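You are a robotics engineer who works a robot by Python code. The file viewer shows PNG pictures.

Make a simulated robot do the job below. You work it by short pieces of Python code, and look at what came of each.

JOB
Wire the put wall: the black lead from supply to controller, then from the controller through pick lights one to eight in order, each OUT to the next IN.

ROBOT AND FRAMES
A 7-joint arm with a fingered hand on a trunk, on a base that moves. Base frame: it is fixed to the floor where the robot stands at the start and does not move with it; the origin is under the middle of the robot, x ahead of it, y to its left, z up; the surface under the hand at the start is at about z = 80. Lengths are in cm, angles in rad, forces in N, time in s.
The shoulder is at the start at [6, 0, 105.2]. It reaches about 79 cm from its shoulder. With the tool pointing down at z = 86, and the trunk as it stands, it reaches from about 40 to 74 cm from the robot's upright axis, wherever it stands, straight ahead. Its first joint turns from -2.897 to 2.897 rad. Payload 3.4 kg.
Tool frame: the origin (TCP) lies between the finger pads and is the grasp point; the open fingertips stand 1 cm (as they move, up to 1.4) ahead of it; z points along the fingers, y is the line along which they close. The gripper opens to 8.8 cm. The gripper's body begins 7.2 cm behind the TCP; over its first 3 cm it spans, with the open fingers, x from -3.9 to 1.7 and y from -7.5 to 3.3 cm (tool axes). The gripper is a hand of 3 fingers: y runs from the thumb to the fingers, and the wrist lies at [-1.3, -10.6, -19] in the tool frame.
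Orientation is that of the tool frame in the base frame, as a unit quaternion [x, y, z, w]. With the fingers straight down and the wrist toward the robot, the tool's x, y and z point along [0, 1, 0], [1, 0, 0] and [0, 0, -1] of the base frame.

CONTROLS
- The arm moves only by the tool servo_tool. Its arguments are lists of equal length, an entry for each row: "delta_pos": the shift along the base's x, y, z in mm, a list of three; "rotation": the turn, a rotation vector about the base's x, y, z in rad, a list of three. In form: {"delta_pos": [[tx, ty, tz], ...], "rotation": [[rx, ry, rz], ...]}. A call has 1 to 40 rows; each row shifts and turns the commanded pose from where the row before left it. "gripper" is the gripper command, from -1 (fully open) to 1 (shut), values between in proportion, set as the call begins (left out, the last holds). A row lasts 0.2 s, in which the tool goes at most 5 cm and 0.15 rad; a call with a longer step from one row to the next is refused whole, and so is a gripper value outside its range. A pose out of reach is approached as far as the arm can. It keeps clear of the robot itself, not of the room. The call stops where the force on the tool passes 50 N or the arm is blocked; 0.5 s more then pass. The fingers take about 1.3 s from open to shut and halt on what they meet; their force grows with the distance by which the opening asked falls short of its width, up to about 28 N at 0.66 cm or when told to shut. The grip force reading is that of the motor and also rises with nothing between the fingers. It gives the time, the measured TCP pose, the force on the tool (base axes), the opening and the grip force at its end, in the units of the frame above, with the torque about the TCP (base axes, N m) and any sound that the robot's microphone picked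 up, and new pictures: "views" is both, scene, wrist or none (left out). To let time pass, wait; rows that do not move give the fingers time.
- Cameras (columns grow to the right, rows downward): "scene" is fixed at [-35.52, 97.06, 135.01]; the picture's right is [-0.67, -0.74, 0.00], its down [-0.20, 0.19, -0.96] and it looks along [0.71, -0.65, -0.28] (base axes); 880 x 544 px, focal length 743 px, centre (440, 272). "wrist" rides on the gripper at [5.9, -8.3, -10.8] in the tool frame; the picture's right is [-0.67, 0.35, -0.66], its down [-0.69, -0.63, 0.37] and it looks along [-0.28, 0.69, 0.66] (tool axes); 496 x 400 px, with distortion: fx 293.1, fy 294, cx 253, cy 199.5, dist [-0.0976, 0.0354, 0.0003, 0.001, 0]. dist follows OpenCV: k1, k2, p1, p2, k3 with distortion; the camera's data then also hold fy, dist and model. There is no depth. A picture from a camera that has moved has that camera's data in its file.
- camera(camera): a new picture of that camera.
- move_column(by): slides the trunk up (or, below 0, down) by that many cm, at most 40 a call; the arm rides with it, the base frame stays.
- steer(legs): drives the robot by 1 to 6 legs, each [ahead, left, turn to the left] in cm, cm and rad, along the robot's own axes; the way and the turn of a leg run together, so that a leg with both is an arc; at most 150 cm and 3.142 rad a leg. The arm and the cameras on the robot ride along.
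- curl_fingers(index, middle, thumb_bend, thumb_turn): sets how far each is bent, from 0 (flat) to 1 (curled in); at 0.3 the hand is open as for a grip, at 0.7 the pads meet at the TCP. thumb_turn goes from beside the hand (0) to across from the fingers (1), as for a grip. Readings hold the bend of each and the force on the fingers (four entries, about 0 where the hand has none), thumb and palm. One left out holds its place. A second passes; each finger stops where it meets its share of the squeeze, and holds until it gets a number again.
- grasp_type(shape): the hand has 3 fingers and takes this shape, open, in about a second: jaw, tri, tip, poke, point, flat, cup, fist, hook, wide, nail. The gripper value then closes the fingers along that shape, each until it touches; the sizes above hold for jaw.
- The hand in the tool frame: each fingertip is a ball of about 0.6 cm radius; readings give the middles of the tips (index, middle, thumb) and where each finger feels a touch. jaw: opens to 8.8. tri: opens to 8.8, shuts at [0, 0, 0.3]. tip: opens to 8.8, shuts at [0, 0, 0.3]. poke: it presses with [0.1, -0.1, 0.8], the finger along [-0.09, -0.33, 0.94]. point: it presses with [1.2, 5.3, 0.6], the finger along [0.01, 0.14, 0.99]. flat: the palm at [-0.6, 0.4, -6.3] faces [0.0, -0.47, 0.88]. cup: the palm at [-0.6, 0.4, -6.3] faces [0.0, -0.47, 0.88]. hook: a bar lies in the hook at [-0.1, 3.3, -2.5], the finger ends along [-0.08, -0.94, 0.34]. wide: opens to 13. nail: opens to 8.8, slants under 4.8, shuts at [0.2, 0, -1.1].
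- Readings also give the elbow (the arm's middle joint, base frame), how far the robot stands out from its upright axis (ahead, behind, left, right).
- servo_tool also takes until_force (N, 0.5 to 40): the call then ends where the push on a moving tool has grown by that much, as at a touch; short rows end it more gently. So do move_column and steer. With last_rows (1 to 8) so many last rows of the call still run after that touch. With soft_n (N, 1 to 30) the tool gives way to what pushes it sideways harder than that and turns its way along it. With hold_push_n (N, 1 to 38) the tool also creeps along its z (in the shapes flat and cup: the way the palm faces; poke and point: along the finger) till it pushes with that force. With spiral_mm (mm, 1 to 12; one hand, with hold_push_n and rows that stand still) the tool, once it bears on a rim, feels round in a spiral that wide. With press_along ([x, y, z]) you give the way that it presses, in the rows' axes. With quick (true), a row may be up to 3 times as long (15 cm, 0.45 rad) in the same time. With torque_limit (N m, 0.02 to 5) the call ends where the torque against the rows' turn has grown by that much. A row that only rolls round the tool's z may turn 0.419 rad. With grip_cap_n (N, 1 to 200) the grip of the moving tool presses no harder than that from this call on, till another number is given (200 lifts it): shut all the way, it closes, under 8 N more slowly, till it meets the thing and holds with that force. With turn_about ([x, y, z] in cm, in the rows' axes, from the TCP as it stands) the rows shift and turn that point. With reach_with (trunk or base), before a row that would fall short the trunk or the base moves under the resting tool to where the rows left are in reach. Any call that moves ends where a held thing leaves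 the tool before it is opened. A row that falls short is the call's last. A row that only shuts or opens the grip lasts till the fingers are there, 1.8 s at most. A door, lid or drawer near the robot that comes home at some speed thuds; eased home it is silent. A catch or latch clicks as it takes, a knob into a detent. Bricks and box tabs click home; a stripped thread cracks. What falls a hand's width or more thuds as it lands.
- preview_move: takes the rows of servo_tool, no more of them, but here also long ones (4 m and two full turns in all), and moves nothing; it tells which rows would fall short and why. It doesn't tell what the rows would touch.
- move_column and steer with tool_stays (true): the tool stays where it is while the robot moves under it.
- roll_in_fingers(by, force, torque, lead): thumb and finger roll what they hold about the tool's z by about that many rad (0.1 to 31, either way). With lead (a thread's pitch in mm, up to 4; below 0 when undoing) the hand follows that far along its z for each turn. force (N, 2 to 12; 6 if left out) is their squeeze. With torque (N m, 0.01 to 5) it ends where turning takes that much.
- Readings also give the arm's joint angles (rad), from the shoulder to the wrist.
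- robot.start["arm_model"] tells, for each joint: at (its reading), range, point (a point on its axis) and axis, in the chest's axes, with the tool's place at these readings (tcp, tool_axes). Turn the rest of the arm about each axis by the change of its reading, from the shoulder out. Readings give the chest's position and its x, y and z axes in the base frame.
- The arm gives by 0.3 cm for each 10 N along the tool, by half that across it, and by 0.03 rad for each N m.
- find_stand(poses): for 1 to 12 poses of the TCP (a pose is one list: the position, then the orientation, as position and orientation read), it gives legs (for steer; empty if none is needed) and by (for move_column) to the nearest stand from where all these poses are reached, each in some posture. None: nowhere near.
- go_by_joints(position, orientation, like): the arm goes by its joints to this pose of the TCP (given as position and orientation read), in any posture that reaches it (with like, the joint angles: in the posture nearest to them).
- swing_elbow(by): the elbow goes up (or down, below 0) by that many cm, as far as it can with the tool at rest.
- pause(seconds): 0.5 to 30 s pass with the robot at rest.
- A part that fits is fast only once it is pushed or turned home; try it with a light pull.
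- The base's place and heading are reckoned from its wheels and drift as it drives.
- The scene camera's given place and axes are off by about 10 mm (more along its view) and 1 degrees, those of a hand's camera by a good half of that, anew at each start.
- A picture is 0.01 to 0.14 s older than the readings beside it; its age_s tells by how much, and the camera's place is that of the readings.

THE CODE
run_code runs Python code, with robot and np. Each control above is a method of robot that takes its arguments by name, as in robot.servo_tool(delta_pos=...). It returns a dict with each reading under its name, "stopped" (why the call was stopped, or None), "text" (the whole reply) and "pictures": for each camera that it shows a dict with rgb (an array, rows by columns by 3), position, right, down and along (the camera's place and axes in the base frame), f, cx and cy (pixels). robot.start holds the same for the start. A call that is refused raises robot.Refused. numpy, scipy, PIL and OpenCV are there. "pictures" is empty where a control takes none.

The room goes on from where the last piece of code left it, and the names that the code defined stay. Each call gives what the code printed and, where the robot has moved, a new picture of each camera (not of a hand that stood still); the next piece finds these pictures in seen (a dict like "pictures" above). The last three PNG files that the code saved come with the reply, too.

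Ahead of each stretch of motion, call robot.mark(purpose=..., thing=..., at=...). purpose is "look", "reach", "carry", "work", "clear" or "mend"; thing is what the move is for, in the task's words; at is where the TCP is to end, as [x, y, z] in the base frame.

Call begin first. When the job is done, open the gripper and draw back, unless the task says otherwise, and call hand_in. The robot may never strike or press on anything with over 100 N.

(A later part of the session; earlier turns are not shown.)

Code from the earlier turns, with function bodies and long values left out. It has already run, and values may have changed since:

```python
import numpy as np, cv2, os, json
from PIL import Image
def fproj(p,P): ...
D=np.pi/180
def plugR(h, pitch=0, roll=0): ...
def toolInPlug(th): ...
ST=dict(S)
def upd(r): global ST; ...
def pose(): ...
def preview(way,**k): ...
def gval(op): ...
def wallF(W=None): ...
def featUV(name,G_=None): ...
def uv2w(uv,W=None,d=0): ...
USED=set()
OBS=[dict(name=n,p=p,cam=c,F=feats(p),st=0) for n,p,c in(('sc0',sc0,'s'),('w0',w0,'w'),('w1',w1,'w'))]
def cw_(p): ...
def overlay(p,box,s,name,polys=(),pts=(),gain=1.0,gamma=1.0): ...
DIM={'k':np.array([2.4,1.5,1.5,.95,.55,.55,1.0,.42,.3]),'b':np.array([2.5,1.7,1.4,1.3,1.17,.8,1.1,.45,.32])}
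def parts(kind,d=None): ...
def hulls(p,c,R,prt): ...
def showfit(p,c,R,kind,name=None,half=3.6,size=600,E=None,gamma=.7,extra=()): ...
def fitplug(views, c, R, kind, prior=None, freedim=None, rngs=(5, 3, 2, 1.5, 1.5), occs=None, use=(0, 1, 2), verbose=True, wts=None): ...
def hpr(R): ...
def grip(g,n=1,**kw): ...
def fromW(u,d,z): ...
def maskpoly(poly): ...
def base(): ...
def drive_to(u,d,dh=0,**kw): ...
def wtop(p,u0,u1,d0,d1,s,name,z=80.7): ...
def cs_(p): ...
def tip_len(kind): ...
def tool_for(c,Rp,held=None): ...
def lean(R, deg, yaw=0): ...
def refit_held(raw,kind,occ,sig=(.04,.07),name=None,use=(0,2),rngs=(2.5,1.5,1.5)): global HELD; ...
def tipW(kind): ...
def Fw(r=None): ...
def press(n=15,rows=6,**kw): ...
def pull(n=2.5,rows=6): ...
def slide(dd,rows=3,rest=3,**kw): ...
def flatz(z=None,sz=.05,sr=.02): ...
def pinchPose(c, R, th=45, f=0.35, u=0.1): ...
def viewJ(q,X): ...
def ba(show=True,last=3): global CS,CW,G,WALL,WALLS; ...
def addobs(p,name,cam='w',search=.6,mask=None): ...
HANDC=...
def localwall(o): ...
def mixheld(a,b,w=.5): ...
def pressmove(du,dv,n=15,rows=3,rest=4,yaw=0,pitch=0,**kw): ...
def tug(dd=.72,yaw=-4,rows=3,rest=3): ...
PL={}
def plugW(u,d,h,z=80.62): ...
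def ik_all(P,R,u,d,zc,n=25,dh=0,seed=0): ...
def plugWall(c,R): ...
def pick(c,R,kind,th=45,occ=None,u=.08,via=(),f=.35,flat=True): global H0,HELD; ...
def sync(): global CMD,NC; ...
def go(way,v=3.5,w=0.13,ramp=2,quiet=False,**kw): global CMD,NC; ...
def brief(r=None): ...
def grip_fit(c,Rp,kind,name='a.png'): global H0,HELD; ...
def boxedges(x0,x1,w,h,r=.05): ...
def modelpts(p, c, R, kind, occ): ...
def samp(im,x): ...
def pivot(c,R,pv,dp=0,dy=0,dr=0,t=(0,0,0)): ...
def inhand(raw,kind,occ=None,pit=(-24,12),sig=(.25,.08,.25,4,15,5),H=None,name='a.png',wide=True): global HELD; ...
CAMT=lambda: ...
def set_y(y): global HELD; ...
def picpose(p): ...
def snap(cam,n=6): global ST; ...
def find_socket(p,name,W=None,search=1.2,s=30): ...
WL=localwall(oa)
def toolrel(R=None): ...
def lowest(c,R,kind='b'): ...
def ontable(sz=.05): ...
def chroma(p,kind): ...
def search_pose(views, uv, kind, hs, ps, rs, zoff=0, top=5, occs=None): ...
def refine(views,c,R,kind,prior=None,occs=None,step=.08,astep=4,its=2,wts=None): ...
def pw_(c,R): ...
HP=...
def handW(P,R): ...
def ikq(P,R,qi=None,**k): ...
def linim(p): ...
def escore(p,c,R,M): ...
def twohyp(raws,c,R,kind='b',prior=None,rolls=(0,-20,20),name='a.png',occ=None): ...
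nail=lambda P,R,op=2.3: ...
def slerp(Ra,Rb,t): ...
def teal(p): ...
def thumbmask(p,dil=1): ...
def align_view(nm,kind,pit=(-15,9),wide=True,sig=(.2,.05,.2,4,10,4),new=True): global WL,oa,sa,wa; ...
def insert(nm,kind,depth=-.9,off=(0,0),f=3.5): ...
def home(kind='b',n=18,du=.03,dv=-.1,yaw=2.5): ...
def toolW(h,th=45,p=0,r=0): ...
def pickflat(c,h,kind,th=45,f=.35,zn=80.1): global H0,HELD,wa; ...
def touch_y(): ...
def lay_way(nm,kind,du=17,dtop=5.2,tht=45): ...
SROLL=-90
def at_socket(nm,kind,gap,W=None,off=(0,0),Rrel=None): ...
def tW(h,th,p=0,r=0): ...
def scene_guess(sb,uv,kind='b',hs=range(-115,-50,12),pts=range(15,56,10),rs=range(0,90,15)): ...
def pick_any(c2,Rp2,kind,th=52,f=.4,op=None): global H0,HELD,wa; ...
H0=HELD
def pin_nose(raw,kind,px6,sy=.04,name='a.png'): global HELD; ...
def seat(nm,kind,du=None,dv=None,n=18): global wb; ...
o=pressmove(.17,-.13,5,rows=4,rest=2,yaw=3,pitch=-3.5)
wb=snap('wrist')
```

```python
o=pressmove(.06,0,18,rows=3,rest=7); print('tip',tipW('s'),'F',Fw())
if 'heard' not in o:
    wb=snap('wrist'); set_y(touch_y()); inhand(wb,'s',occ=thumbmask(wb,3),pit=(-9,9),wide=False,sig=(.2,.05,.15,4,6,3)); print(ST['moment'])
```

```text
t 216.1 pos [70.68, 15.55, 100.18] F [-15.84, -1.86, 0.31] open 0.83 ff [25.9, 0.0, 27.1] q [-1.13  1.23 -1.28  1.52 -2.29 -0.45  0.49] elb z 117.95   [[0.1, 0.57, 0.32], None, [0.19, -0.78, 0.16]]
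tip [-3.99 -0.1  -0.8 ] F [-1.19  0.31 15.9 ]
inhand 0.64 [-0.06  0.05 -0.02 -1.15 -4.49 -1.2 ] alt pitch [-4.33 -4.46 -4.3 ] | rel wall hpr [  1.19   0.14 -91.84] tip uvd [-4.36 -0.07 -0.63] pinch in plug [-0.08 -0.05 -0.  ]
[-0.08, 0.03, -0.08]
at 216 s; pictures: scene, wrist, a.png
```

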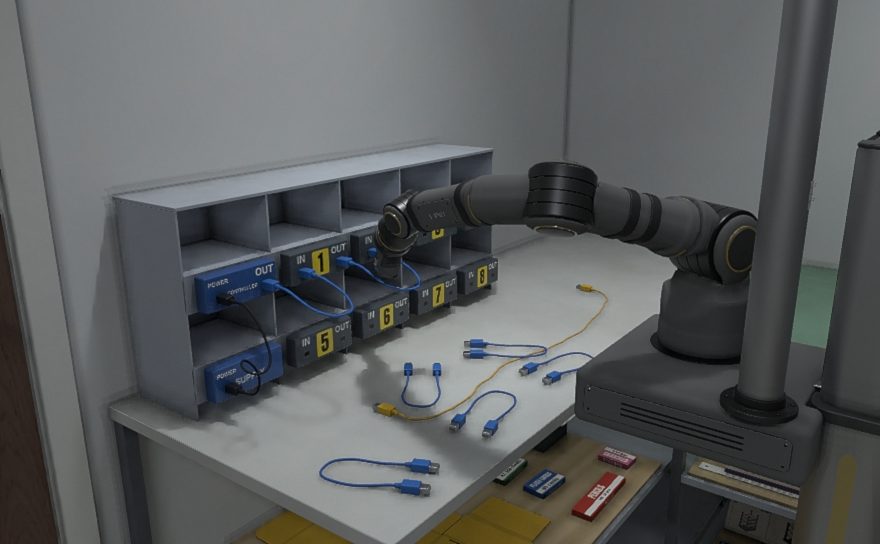

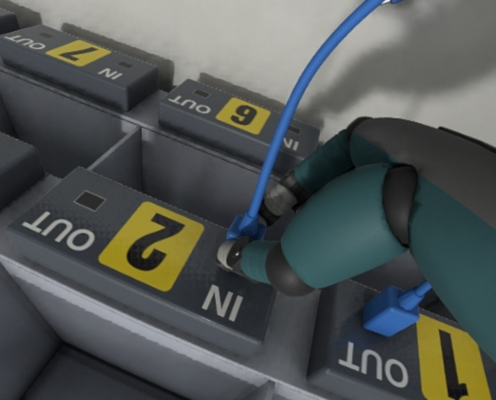

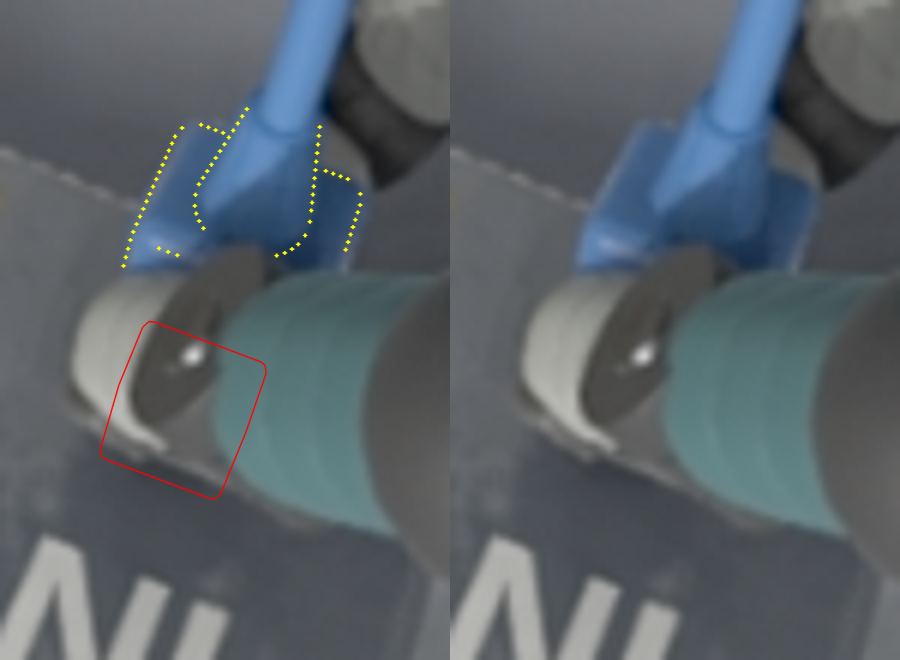

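```python
o=pressmove(-.04,0,24,rows=2,rest=8,grip_cap_n=28); print('tip',tipW('s'),'F',Fw(),o['contact_force'],o['finger forces'])
if 'heard' not in o:
    wb=snap('wrist'); set_y(touch_y()); inhand(wb,'s',occ=thumbmask(wb,3),pit=(-9,9),wide=True,sig=(.3,.05,.15,4,6,3)); print(ST['moment'])
```

```text
t 218.3 pos [71.14, 15.74, 100.18] F [-19.31, -2.84, 0.63] open 0.68 ff [29.5, 0.0, 30.7] q [-1.11  1.24 -1.28  1.49 -2.29 -0.47  0.5 ] elb z 117.71  HEARD snap [[0.07, 0.66, 0.36], None, [0.35, -0.8, 0.2]]
tip [-4.28 -0.05 -1.16] F [-0.89  0.63 19.5 ] [-22.8, -2.4, 2.0] [29.5, 0.0, 0.0, 0.0, 30.7, 0.0]
at 218 s; pictures: scene, wrist
```

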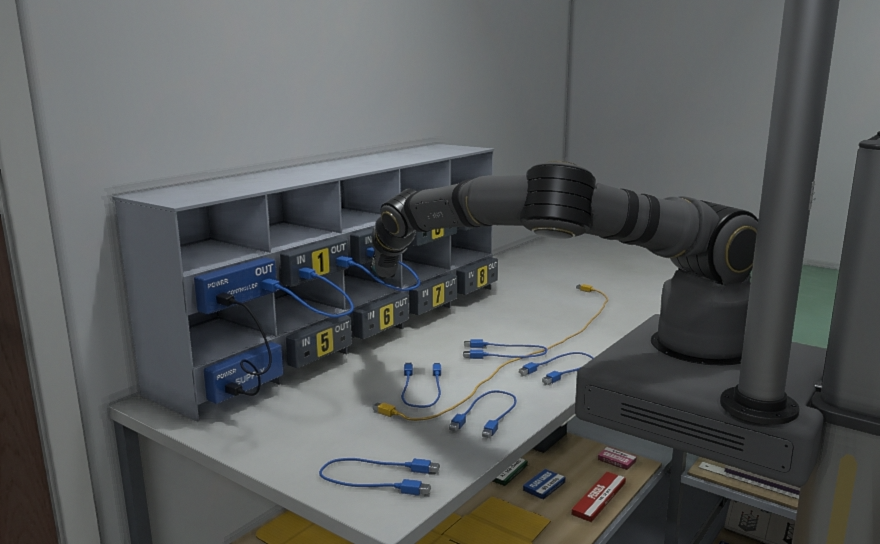

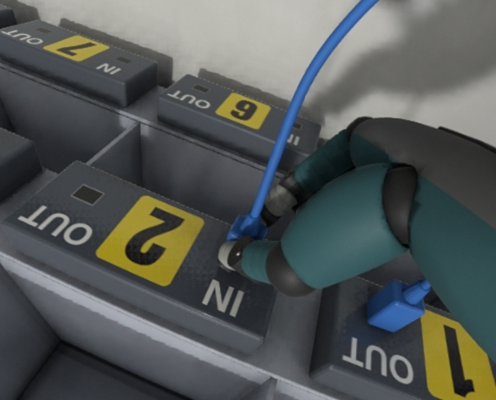

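```python
import inspect
brief(); print(PL); print(HP)
```

```text
t 218.3 pos [71.14, 15.74, 100.18] F [-19.31, -2.84, 0.63] open 0.68 ff [29.5, 0.0, 30.7] q [-1.11  1.24 -1.28  1.49 -2.29 -0.47  0.5 ] elb z 117.71  HEARD snap [[0.07, 0.66, 0.36], None, [0.35, -0.8, 0.2]]
{'A1': array([-37.61,  15.07, 175.39]), 'A2': array([-42.98,  14.55, 175.44]), 'B1': array([-33.02,  17.19,   7.86]), 'B2': array([-27.68,  16.35,   8.72]), 'C1': array([ -32.71,   34.56, -155.09]), 'C2': array([ -37.62,   36.81, -155.62]), 'D1': array([ -8.19,  12.07, -52.69]), 'D2': array([ -4.95,  16.34, -52.59]), 'E1': array([-17.7 ,  36.31, 104.11]), 'E2': array([-18.92,  31.05, 103.48]), 'F1': array([ 5.09, 17.99, 38.86]), 'F2': array([ 9.75, 14.94, 35.85]), 'G1': array([ 4.55, 34.99, 80.37]), 'G2': array([ 5.46, 29.67, 80.94]), 'Y1': array([-22.61,  19.37,   2.45]), 'Y2': array([55.34, 16.79, -8.57])}
{'index': [0, 2.3, 0.3], 'thumb': [0, -2.3, 0.3], 'knuckle': [0, 3, -6], 'palm': [-1, -2, -8], 'flange': [-1.3, -6.4, -13.4], 'wrist': [-1.3, -10.6, -19], 'cam': [5.7, -9.6, -11.5], 'thumbbase': [0, -4.6, -4]}
at 218 s; pictures: none, as the robot has not moved
```

```python
nv=wallF()[1][:,0]; tl=wallF()[1][:,1]
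robot.mark(purpose='work',thing='light pull on the plug in 2 IN',at=(pose()[0]-nv*1.2).tolist())
o=tug(1.2,0); print(tipW('s'))
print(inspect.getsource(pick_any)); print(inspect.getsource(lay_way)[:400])
```

```text
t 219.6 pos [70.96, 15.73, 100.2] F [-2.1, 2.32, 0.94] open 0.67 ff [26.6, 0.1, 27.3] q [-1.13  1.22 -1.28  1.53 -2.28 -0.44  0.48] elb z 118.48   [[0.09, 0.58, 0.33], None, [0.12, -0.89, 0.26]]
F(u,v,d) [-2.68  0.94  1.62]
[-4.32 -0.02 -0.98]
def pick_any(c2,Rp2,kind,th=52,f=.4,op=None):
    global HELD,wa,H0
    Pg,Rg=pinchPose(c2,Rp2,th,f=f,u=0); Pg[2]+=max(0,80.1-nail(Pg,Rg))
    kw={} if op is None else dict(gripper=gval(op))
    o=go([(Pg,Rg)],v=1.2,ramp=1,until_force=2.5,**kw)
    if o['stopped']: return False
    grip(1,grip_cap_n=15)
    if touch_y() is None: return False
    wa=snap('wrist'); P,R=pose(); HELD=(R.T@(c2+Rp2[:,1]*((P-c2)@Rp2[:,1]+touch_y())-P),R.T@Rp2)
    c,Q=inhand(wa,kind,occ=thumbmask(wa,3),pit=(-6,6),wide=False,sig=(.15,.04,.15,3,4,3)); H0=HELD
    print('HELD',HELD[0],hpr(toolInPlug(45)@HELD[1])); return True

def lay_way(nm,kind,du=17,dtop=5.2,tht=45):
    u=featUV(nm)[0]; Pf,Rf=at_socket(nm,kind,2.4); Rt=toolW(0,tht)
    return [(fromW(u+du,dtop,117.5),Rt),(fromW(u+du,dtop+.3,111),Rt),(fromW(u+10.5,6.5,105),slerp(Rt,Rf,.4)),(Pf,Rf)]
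at 220 s; pictures: scene, wrist
```

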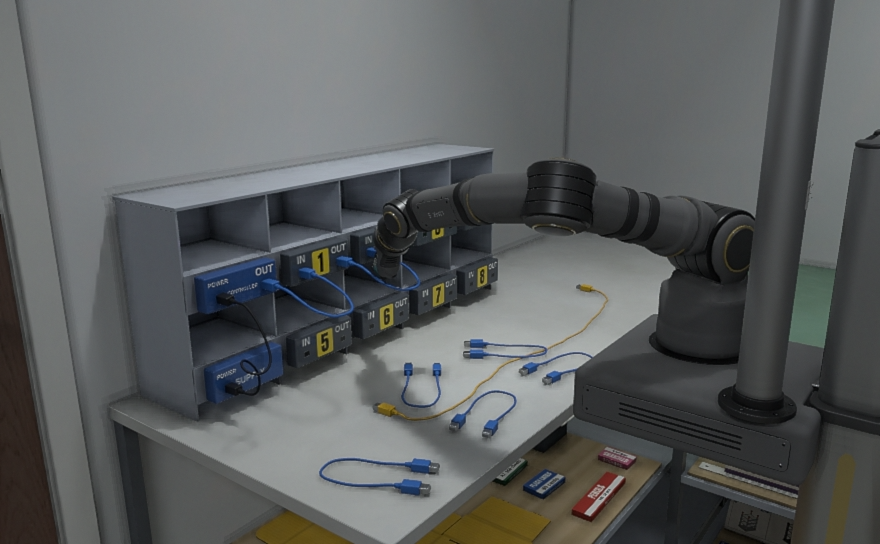

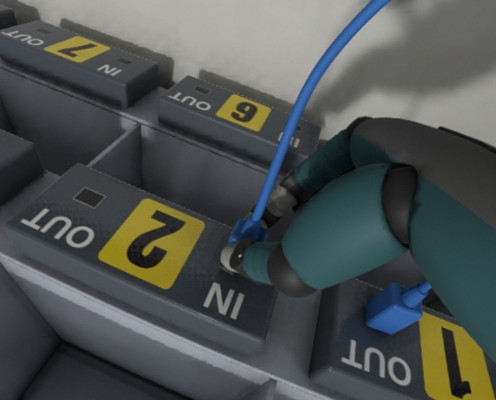

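```python
o=tug(.33,0,rows=2); print(tipW('s'))
P,R=pose(); handW(P,R); print(hpr(wallF()[1].T@R@toolInPlug(45).T))
```

```text
t 220.7 pos [70.89, 15.6, 100.25] F [4.47, 1.95, 0.25] open 0.63 ff [25.7, 0.0, 26.3] q [-1.14  1.22 -1.28  1.54 -2.28 -0.44  0.48] elb z 118.06   [[0.08, 0.6, 0.29], None, [0.09, -0.82, 0.3]]
F(u,v,d) [-1.06  0.25 -4.76]
[-4.22  0.03 -0.89]
{'index': [-4.3, 1.7, 97.9], 'thumb': [-4.0, 1.7, 102.5], 'knuckle': [-7.4, 7.1, 97.4], 'palm': [-9.0, 8.4, 102.5], 'flange': [-11.7, 12.9, 107.1], 'wrist': [-14.2, 17.8, 111.4], 'cam': [-4.5, 14.7, 109.9], 'thumbbase': [-6.0, 5.4, 105.0]}
[ 15.4   -0.89 -86.9 ]
at 221 s; pictures: scene, wrist
```

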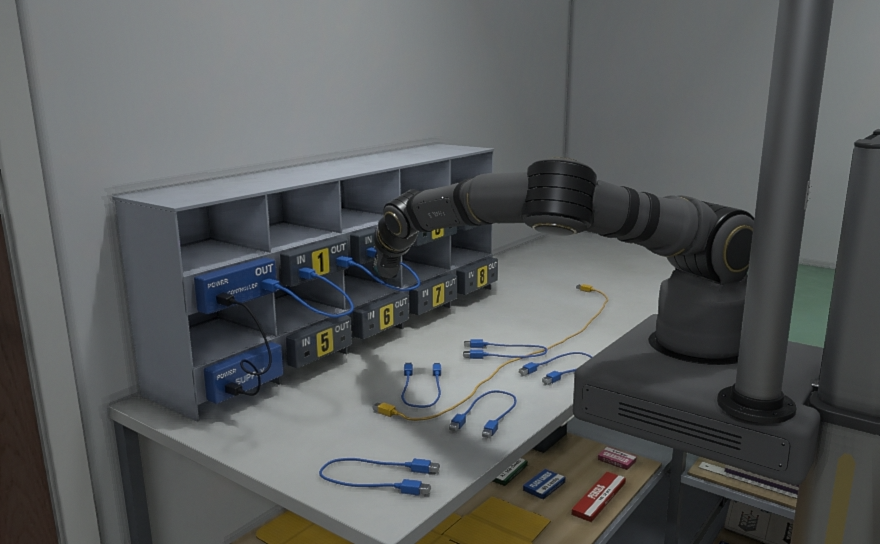

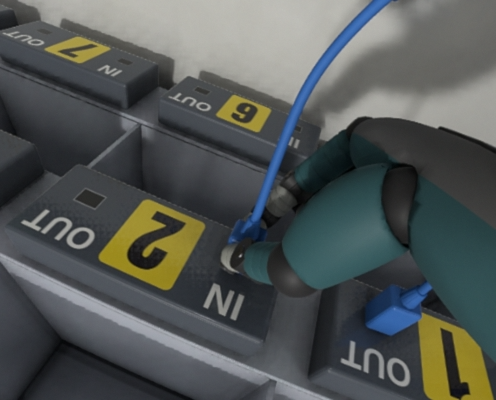

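```python
USED.add('2I')
sb=snap('scene'); ps=cs_(sb); ims=[]
for k in ['D1','D2']:
    best=None
    for dh in (-8,0,8):
        c,R=plugW(PL[k][0],PL[k][1],PL[k][2]+dh,80.66)
        s,c,R=refine([ps],c,R,'b',flatz(z=80.66))
        if best is None or s>best[0]: best=(s,c,R)
    print(k,round(best[0],2),pw_(*best[1:])); ims.append(showfit(ps,best[1],best[2],'b',size=350,half=3.5))
    if k=='D1': cD,RD=best[1:]
Image.fromarray(np.concatenate(ims,1)).save('a.png')
hD=hpr(wallF()[1].T@RD)[0]
Pg,Rg=pinchPose(cD,wallF()[1]@plugR(hD),45)
P,R=pose()
way=[(P+tl*2.3-nv*1.6,R),(P+tl*2.3-nv*4.5+[0,0,6],R),(fromW(-8,19,105),slerp(R,Rg,.45)),(fromW(-10,19.5,93),slerp(R,Rg,.95)),(Pg+[0,0,3]-Rg[:,2]*.8,Rg)]
for w in way: handW(*w)
o=preview(way,v=3.3,ramp=3)
```

```text
D1 0.92 uvd [-8.09 12.08] z 80.67 hpr [-48.43   0.69   0.04]
D2 0.92 uvd [-5.01 16.32] z 80.64 hpr [-50.49   1.02  -0.01]
{'index': [-6.6, 3.3, 97.9], 'thumb': [-6.3, 3.3, 102.5], 'knuckle': [-9.7, 8.7, 97.4], 'palm': [-11.3, 10.0, 102.5], 'flange': [-14.0, 14.5, 107.1], 'wrist': [-16.5, 19.4, 111.4], 'cam': [-6.8, 16.3, 109.9], 'thumbbase': [-8.3, 7.0, 105.0]}
{'index': [-6.6, 6.2, 103.9], 'thumb': [-6.3, 6.2, 108.5], 'knuckle': [-9.7, 11.6, 103.4], 'palm': [-11.3, 12.9, 108.5], 'flange': [-14.0, 17.4, 113.1], 'wrist': [-16.5, 22.3, 117.4], 'cam': [-6.8, 19.2, 115.9], 'thumbbase': [-8.3, 9.9, 111.0]}
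{'index': [-9.2, 18.1, 103.2], 'thumb': [-6.4, 19.5, 106.6], 'knuckle': [-14.0, 22.0, 104.6], 'palm': [-12.7, 24.2, 109.4], 'flange': [-13.8, 29.0, 114.4], 'wrist': [-15.2, 34.0, 119.1], 'cam': [-7.9, 33.5, 111.8], 'thumbbase': [-7.9, 23.1, 109.5]}
{'index': [-11.4, 17.7, 92.6], 'thumb': [-8.2, 21.0, 93.0], 'knuckle': [-15.4, 20.2, 96.9], 'palm': [-12.6, 24.3, 99.3], 'flange': [-12.5, 29.8, 103.4], 'wrist': [-12.7, 35.5, 107.5], 'cam': [-12.4, 34.8, 97.2], 'thumbbase': [-9.1, 24.7, 96.0]}
{'index': [-10.3, 11.0, 84.3], 'thumb': [-7.3, 14.4, 84.3], 'knuckle': [-14.1, 13.4, 88.8], 'palm': [-11.3, 17.6, 90.9], 'flange': [-11.1, 23.3, 95.0], 'wrist': [-11.3, 29.1, 98.9], 'cam': [-11.7, 28.1, 88.7], 'thumbbase': [-8.0, 18.2, 87.4]}
23 rows; every row is in reach
fingertips at the last pose, as now bent (base frame): [[59.8, 18.6, 84.1], [56.6, 19.6, 88.4], [58.4, 17.1, 84.3]]
at 221 s; pictures: scene, wrist, a.png
```

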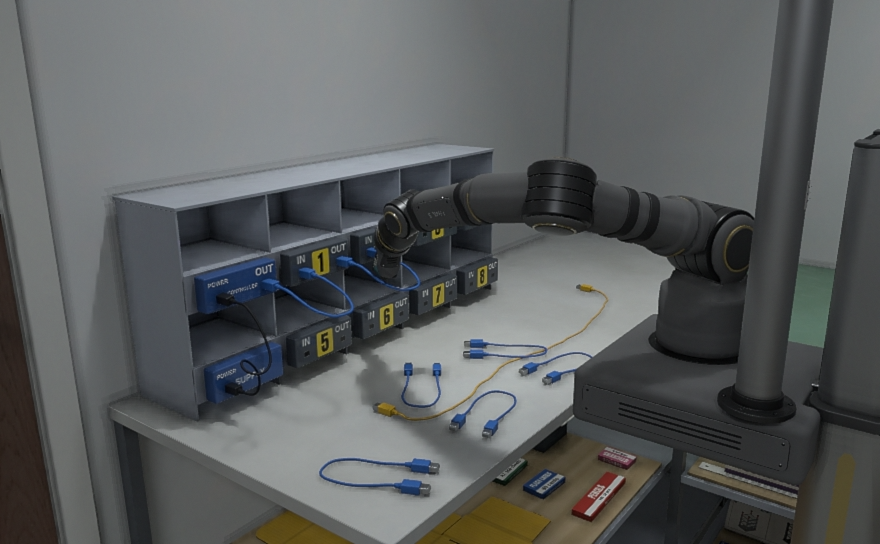

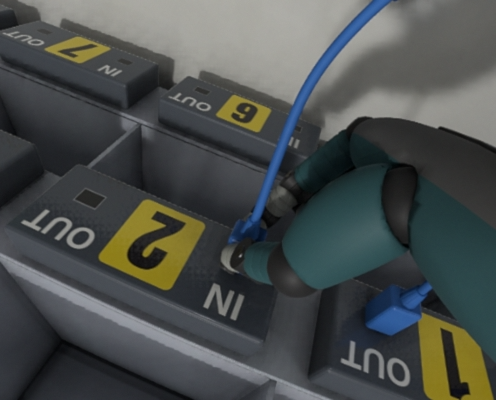

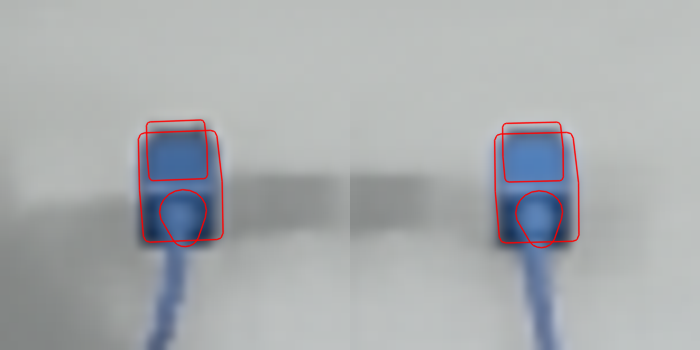

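```python
robot.mark(purpose='clear',thing='plug in 2 IN',at=way[1][0].tolist())
grip(gval(3.3),grip_cap_n=15); sync()
P,R=pose()
Pg,Rg=pinchPose(cD,wallF()[1]@plugR(-50),45)
way=[(P+tl*2.3-nv*1.4,R),(P+tl*2.3-nv*4.3+[0,0,6],R),(fromW(-8,19,105),slerp(R,Rg,.45)),(fromW(-10,19.5,93),slerp(R,Rg,.95)),(Pg+[0,0,3]-Rg[:,2]*.8,Rg)]
robot.mark(purpose='reach',thing='blue lead for 2 OUT to 3 IN, first plug',at=Pg.tolist())
o=go(way,v=3.3,ramp=2.5)
wa=snap('wrist')
c,R,_,E=fitplug([cw_(wa)],cD,wallF()[1]@plugR(-50),'b',flatz(z=80.66)); print(pw_(c,R))
showfit(cw_(wa),c,R,'b','a.png',E=E[0])
```

```text
t 222.9 pos [70.91, 15.57, 100.28] F [0.47, 0.58, 0.12] open 3.35 ff [0.0, 0.0, 0.0] q [-1.13  1.22 -1.28  1.54 -2.28 -0.44  0.48] elb z 118.15   
t 227.9 pos [58.94, 18.08, 84.3] F [0.7, -0.2, -0.3] open 3.36 ff [0.0, 0.0, 0.0] q [-1.45  1.48 -1.17  2.03 -0.44 -0.49  0.82] elb z 111.37   
   err [-0.36 -0.03 -0.26] [-0.19  0.11 -0.18]
plug [59.9  17.59 80.69] h,p,r [-40.99   0.09  -0.13] n [106] med [np.float64(0.15)] sd [0.06 0.01 0.03] [0.59 0.24 0.33] 
uvd [-8.35 12.32] z 80.69 hpr [-51.97   0.09  -0.13]
at 228 s; pictures: scene, wrist, a.png
```

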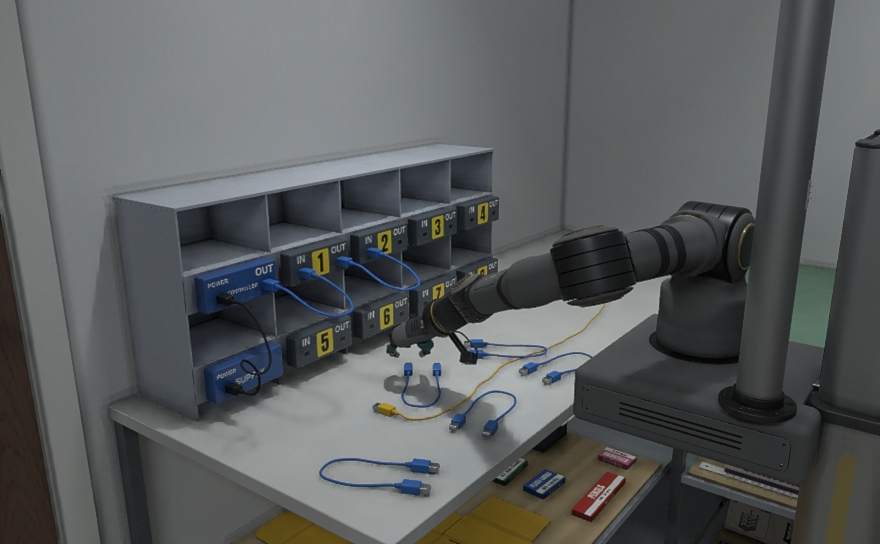

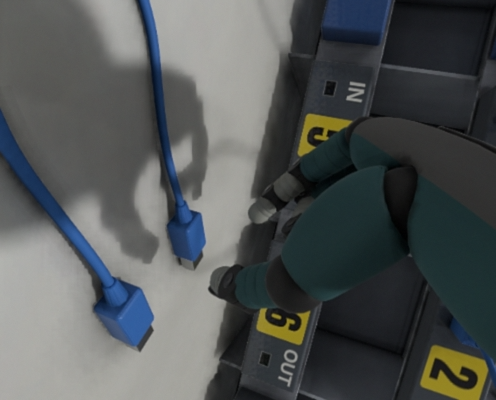

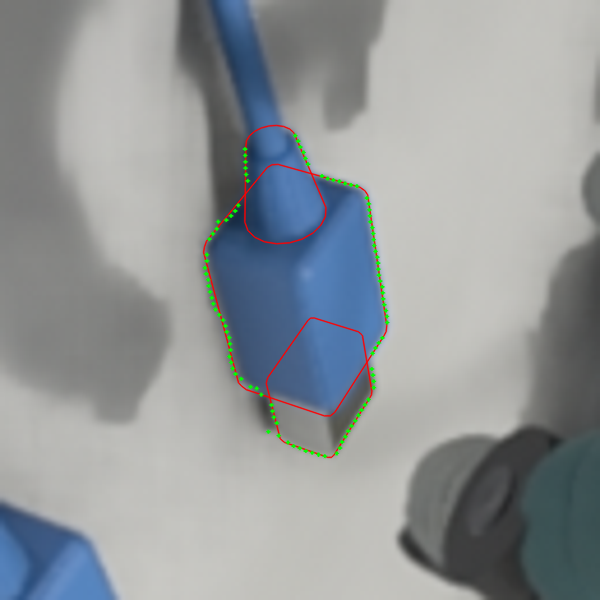

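```python
o=pickflat(c,-52,'b')
P,R=pose()
Rt=toolW(0,45)
lw=lay_way('2O','b')
way=[(P+[0,0,4]-nv*.6,R),(fromW(-6,19,92),slerp(R,Rt,.25)),(fromW(-3,21,104),slerp(R,Rt,.7)),(fromW(-1,20,116),Rt),(fromW(8,13,118.5),Rt)]+lw
o=preview(way,v=3,ramp=4.5)
```

```text
t 229.6 pos [59.4, 17.94, 80.91] F [-0.5, -0.3, 0.3] open 3.36 ff [0.0, 0.0, 0.0] q [-1.42  1.57 -1.11  1.95 -0.34 -0.45  0.82] elb z 108.64   
   err [-0.07 -0.03 -0.12] [ 0.03  0.02 -0.05]
t 231.4 pos [59.43, 17.97, 80.86] F [0.15, -0.12, 0.73] open 1.0 ff [13.6, 0.0, 13.5] q [-1.42  1.57 -1.11  1.95 -0.33 -0.45  0.82] elb z 108.48   [[-0.03, 0.61, 0.25], None, [-0.14, -0.94, 0.29]]
inhand 0.75 [ 0.23 -0.02 -0.06  1.56 -0.5  -1.92] alt pitch [-0.67 -0.53 -0.39] | rel wall hpr [-50.44  -0.5   -1.92] tip uvd [ -6.31 -19.6   10.58] pinch in plug [-0.68  0.03 -0.01]
HELD [-0.49 -0.04  0.77] [ 1.72 -0.35 -1.95]
36 rows; every row is in reach
fingertips at the last pose, as now bent (base frame): [[68.8, 7.1, 100.5], [66.2, 5.3, 104.4], [69.1, 4.9, 100.6]]
at 231 s; pictures: scene, wrist, a.png
```

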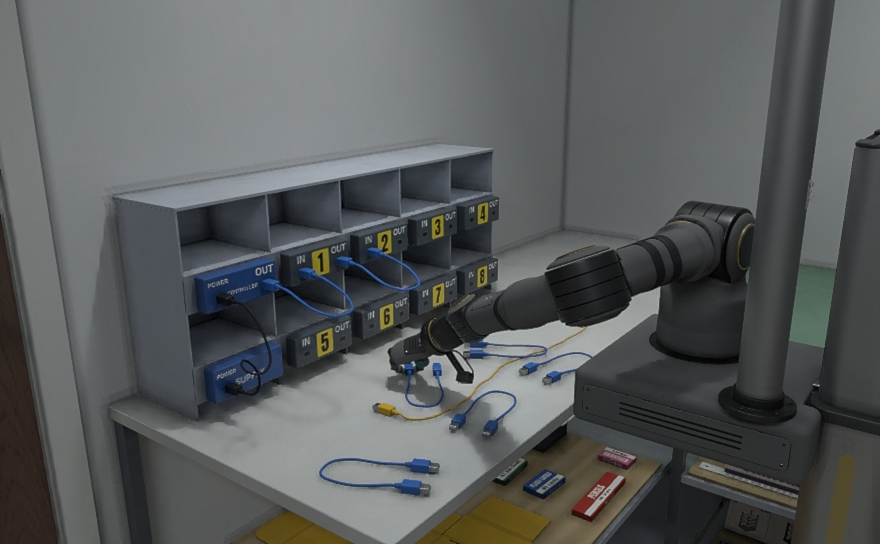

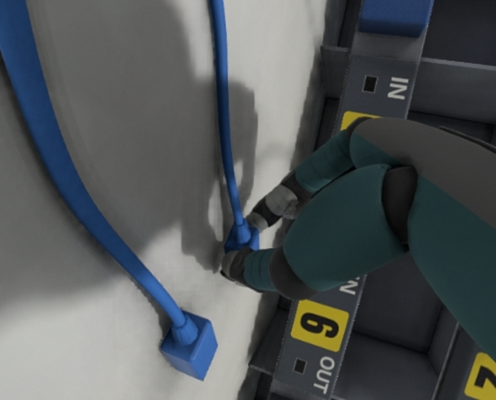

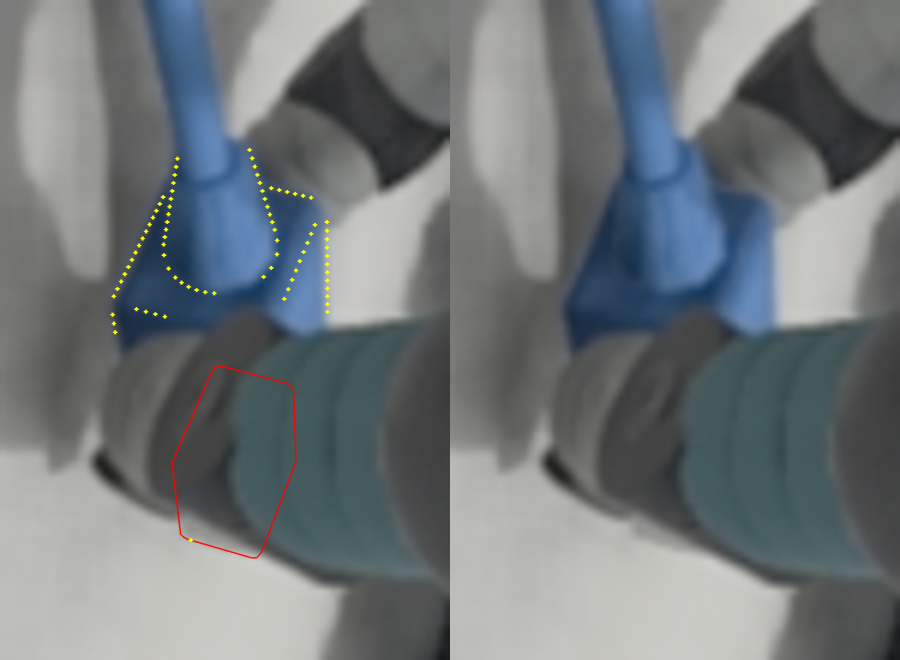

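```python
robot.mark(purpose='carry',thing='blue lead, plug to 2 OUT',at=lw[-1][0].tolist())
o=go(way,v=3,ramp=4.5)
print(touch_y())
if touch_y() is not None:
    set_y(touch_y()); align_view('2O','b')
```

```text
t 239.1 pos [68.86, 6.31, 100.44] F [0.4, 0.5, -0.4] open 1.01 ff [13.3, 0.1, 13.3] q [-0.46  1.   -1.17  1.58 -1.2  -1.48  0.23] elb z 123.26   [[0.14, 0.69, 0.32], None, [-0.06, -0.86, 0.19]]
   err [ 0.06  0.02 -0.03] [0.07 0.22 0.01]
-0.08500000000000002
w2O 2O 5I 6I 6O 5tl 5tr 5bl 5br 6tl 6tr 6bl 6br
CW [-0.    0.71  0.36] [-0.21  0.42 -0.19] WALL [ 73.57  11.73 100.27] 10.96
  w2O 12 mean [-0.14  0.58] chi 0.91
local shift u,v,d [-0.02  0.04  0.08]
inhand 0.61 [-0.06  0.03  0.01  3.53 -3.31  0.72] alt pitch [-3.1  -2.51 -6.04] | rel wall hpr [ 3.36 -3.14  0.76] tip uvd [4.22 0.21 2.58] pinch in plug [-0.56 -0.01 -0.04]
at 240 s; pictures: scene, wrist, a.png
```

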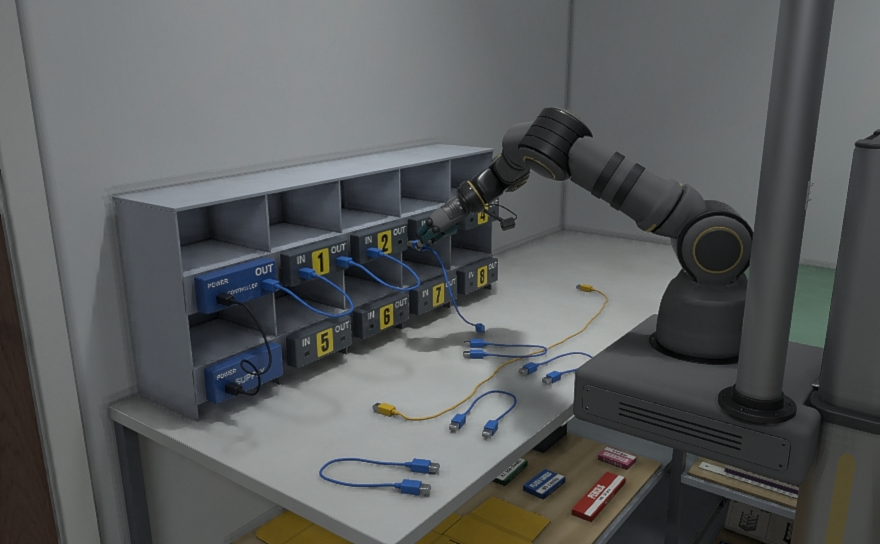

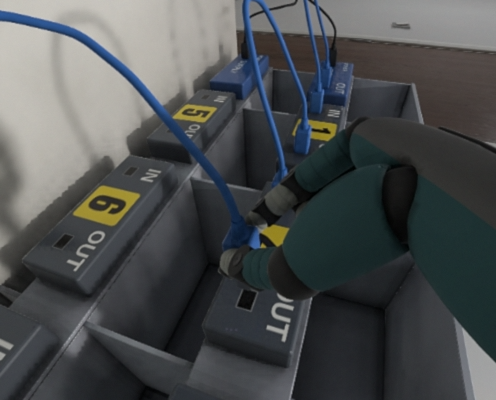

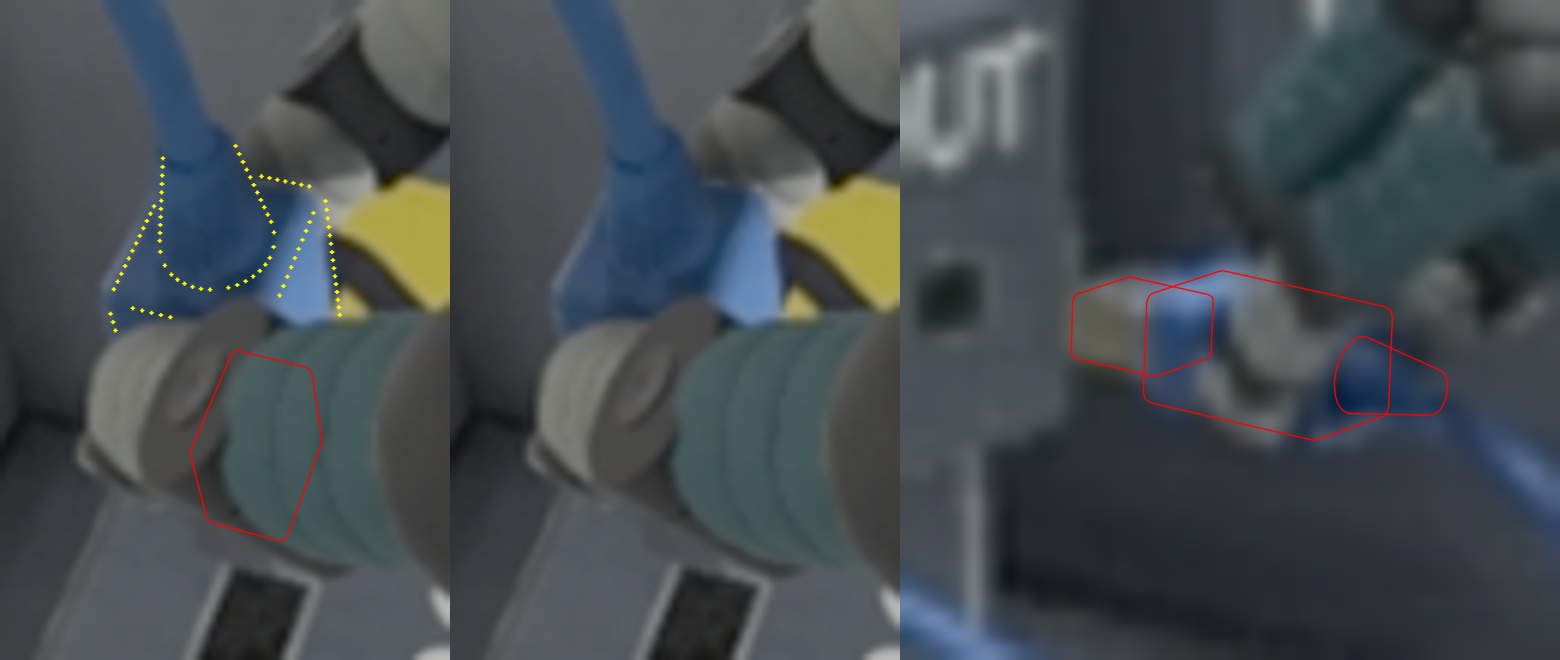

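```python
HELD=H0; set_y(touch_y())
c,Q=inhand(wa,'b',occ=thumbmask(wa,3),pit=(-12,3),wide=True,sig=(.2,.05,.2,2,10,3))
```

```text
inhand 0.61 [-0.03  0.02  0.01 -0.09 -5.26 -0.88] alt pitch [-4.78 -4.87 -5.3 ] | rel wall hpr [-0.26 -5.09 -0.85] tip uvd [4.43 0.32 2.55] pinch in plug [-0.58 -0.   -0.04]
at 240 s; pictures: a.png
```

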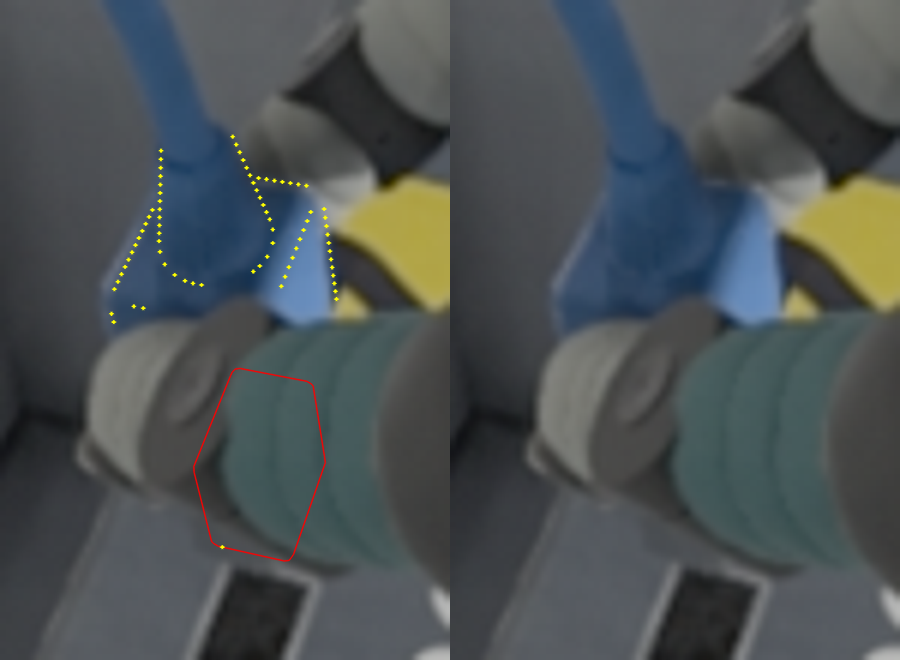

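```python
H1=HELD
P,Rt=pose(); c,Q=P+Rt@HELD[0],Rt@HELD[1]; pv=P+Rt@np.array([0,HELD[0][1],.3])
c2,Q2=pivot(c,Q,pv,.8,1.6,.5,np.array([-.01,0,0])); HELD=(Rt.T@(c2-P),Rt.T@Q2); print(tipW('b'),hpr(wallF()[1].T@Q2))
o=insert('2O','b')
```

```text
[4.34 0.27 2.56] [ 1.33 -4.27 -0.49]
t 242.1 pos [71.31, 6.79, 100.54] F [1.3, 0.3, -0.4] open 1.04 ff [13.9, 0.0, 13.9] q [-0.38  1.05 -1.14  1.39 -1.23 -1.46  0.4 ] elb z 121.91 STOP stopped in row 8: the force on the tool changed by as much as was aske  [[0.05, 0.65, 0.33], None, [0.22, -0.95, 0.2]]
   err [-0.73 -0.17  0.05] [ 0.07 -0.01  0.2 ]
tip [ 4.5   0.08 -0.06] F [-0.05 -0.4  -1.33]
at 242 s; pictures: scene, wrist
```

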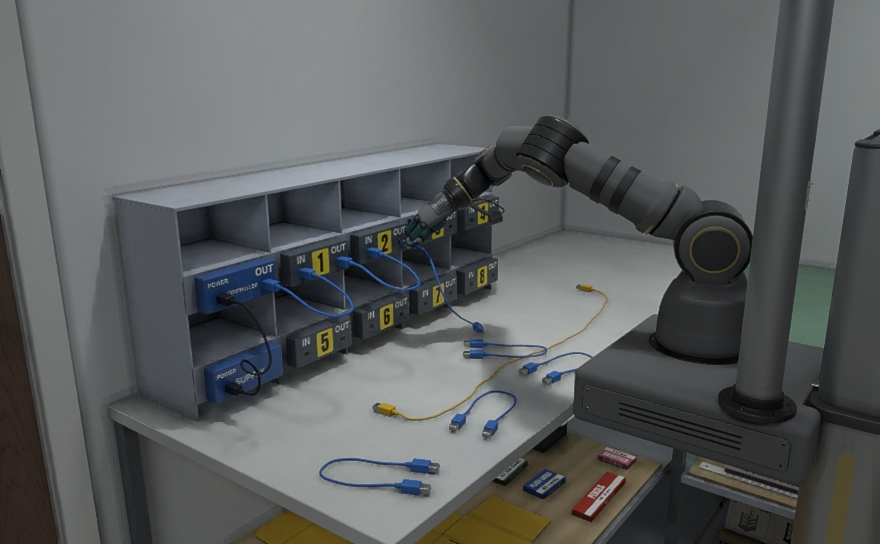

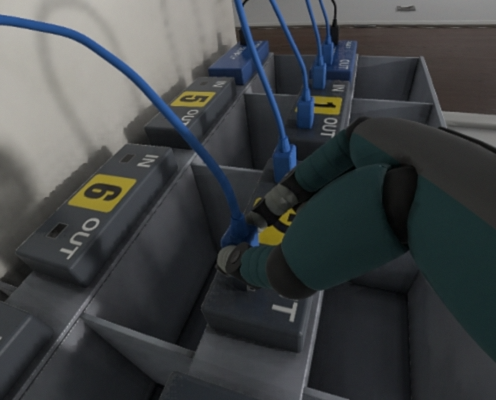

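```python
wb=snap('wrist'); sb=snap('scene'); Hk=HELD; set_y(touch_y())
c,Q=inhand(wb,'b',occ=thumbmask(wb,3),pit=(-6,6),wide=True,sig=(.2,.05,.15,3,6,3))
p=cw_(wb); so=[uv2w(featUV('2O')+np.array(x),WL) for x in [(-.65,-.45),(.65,-.45),(.65,.45),(-.65,.45)]]
a=overlay(wb,(205,195,280,305),6,None,[(fproj(p,np.array(so)),(0,255,0)),(hulls(p,c,Q,parts('b'))[1][0],(255,0,0))],gamma=.6)
b=np.array(Image.open('a.png')); s_=showfit(cs_(sb),c,Q,'b',size=660,half=4)
Image.fromarray(np.concatenate([a,b,s_],1)).save('a.png')
```

```text
inhand 0.57 [-0.17 -0.01 -0.1  -2.21  1.99  3.47] alt pitch [5.14 1.12 1.25] | rel wall hpr [-2.05  1.86  3.54] tip uvd [ 4.76 -0.1   0.23] pinch in plug [-0.27  0.05  0.01]
at 242 s; pictures: none, as the robot has not moved
```

View a.png

```text
The path a.png is not an absolute path, it should start with `/`. Maybe you meant /a.png?
```

```python
import os; print(os.getcwd())
Image.fromarray(np.concatenate([a,b,s_],1)).save('b.png')
```

```text
/workdir/runs/start0
at 242 s; pictures: none, as the robot has not moved
```

View /workdir/runs/start0/b.png

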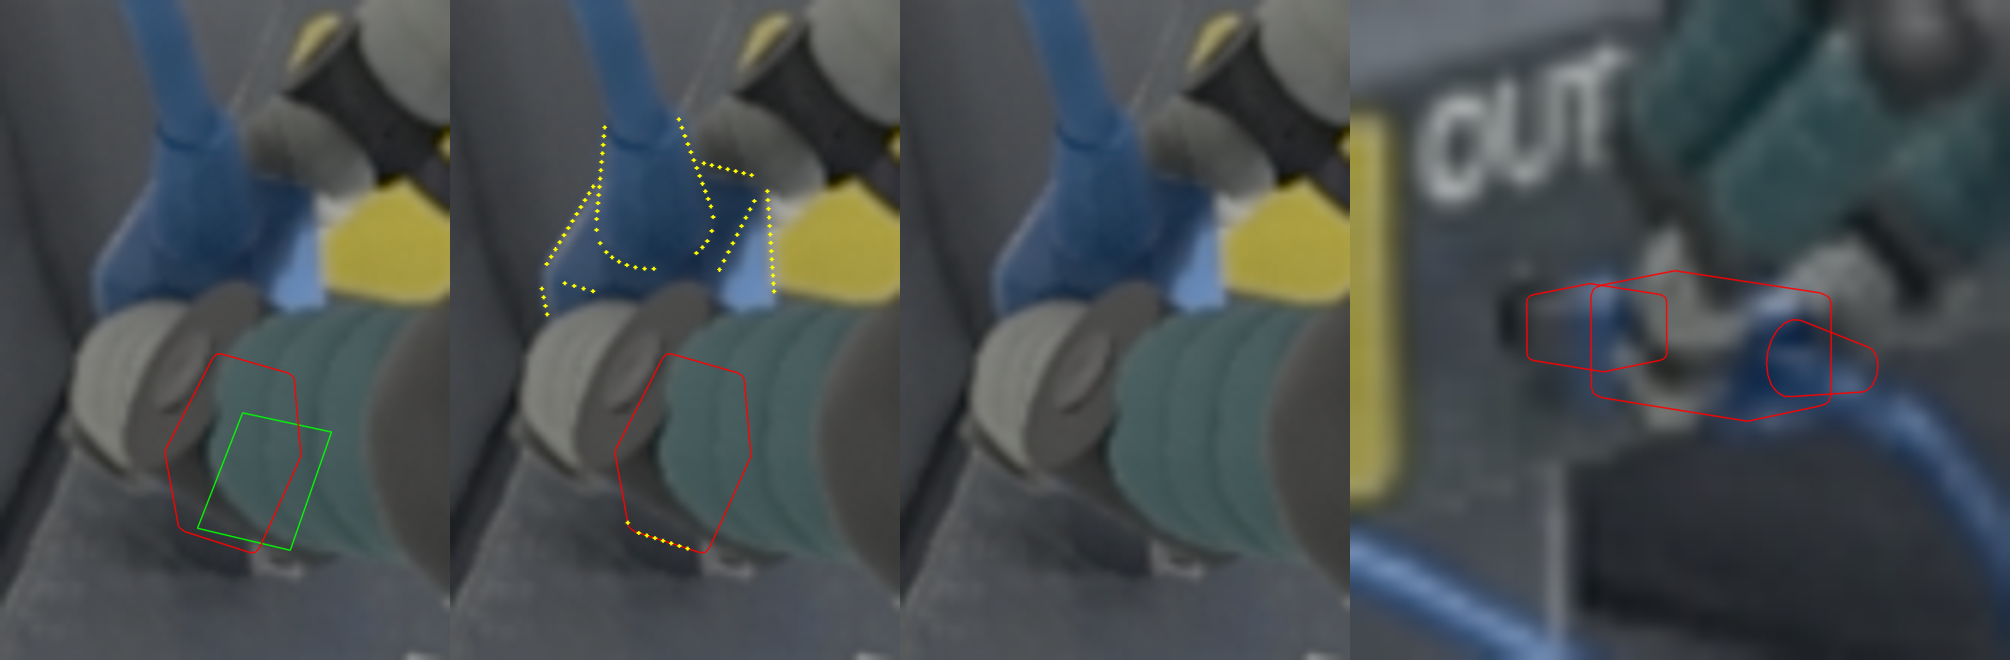

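```python
def sockrect(nm,w=.65,h=.45,W=None): return np.array([uv2w(featUV(nm)+np.array(x),WL if W is None else W) for x in [(-w,-h),(w,-h),(w,h),(-w,h)]])
ob=addobs(wb,'w2Ob',mask=HANDC); OBS.pop()
W2=localwall(ob)
ims=[]
for raw,W in((wa,WL),(wb,W2)):
    p=cw_(raw); ims.append(overlay(raw,(215,255,275,320),10,None,[(fproj(p,sockrect('2O',W=W)),(0,255,0))],gamma=.5)); ims.append(overlay(raw,(215,255,275,320),10,None,gamma=.45))
Image.fromarray(np.concatenate(ims,1)).save('/workdir/runs/start0/b.png')
print(DIM, ST['finger tips'] if 'finger tips' in ST else [k for k in ST])
```

```text
w2Ob 5I 6I 6O 5tl 5tr 5bl 5br 6tl 6tr 6bl 6br
local shift u,v,d [ 0.04  0.01 -0.11]
{'k': array([2.57, 1.57, 1.35, 1.  , 0.53, 0.53, 1.  , 0.44, 0.29]), 'b': array([2.55, 1.57, 1.36, 1.18, 1.17, 0.8 , 1.1 , 0.46, 0.27]), 's': array([2.55, 1.36, 1.57, 1.18, 0.8 , 1.17, 1.1 , 0.46, 0.27])} ['stopped', 'text', 't', 'position', 'orientation', 'contact_force', 'moment', 'opening', 'finger_force', 'shape', 'bend', 'finger forces', 'fingertips', 'touch', 'joint angles', 'elbow', "joints allow a turn about the tool's z of", 'trunk travel left (down, up)', 'robot x, y, heading', 'stands out', 'chest position', 'chest axes', 'stopped in row 8', 'pictures']
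at 242 s; pictures: none, as the robot has not moved
```

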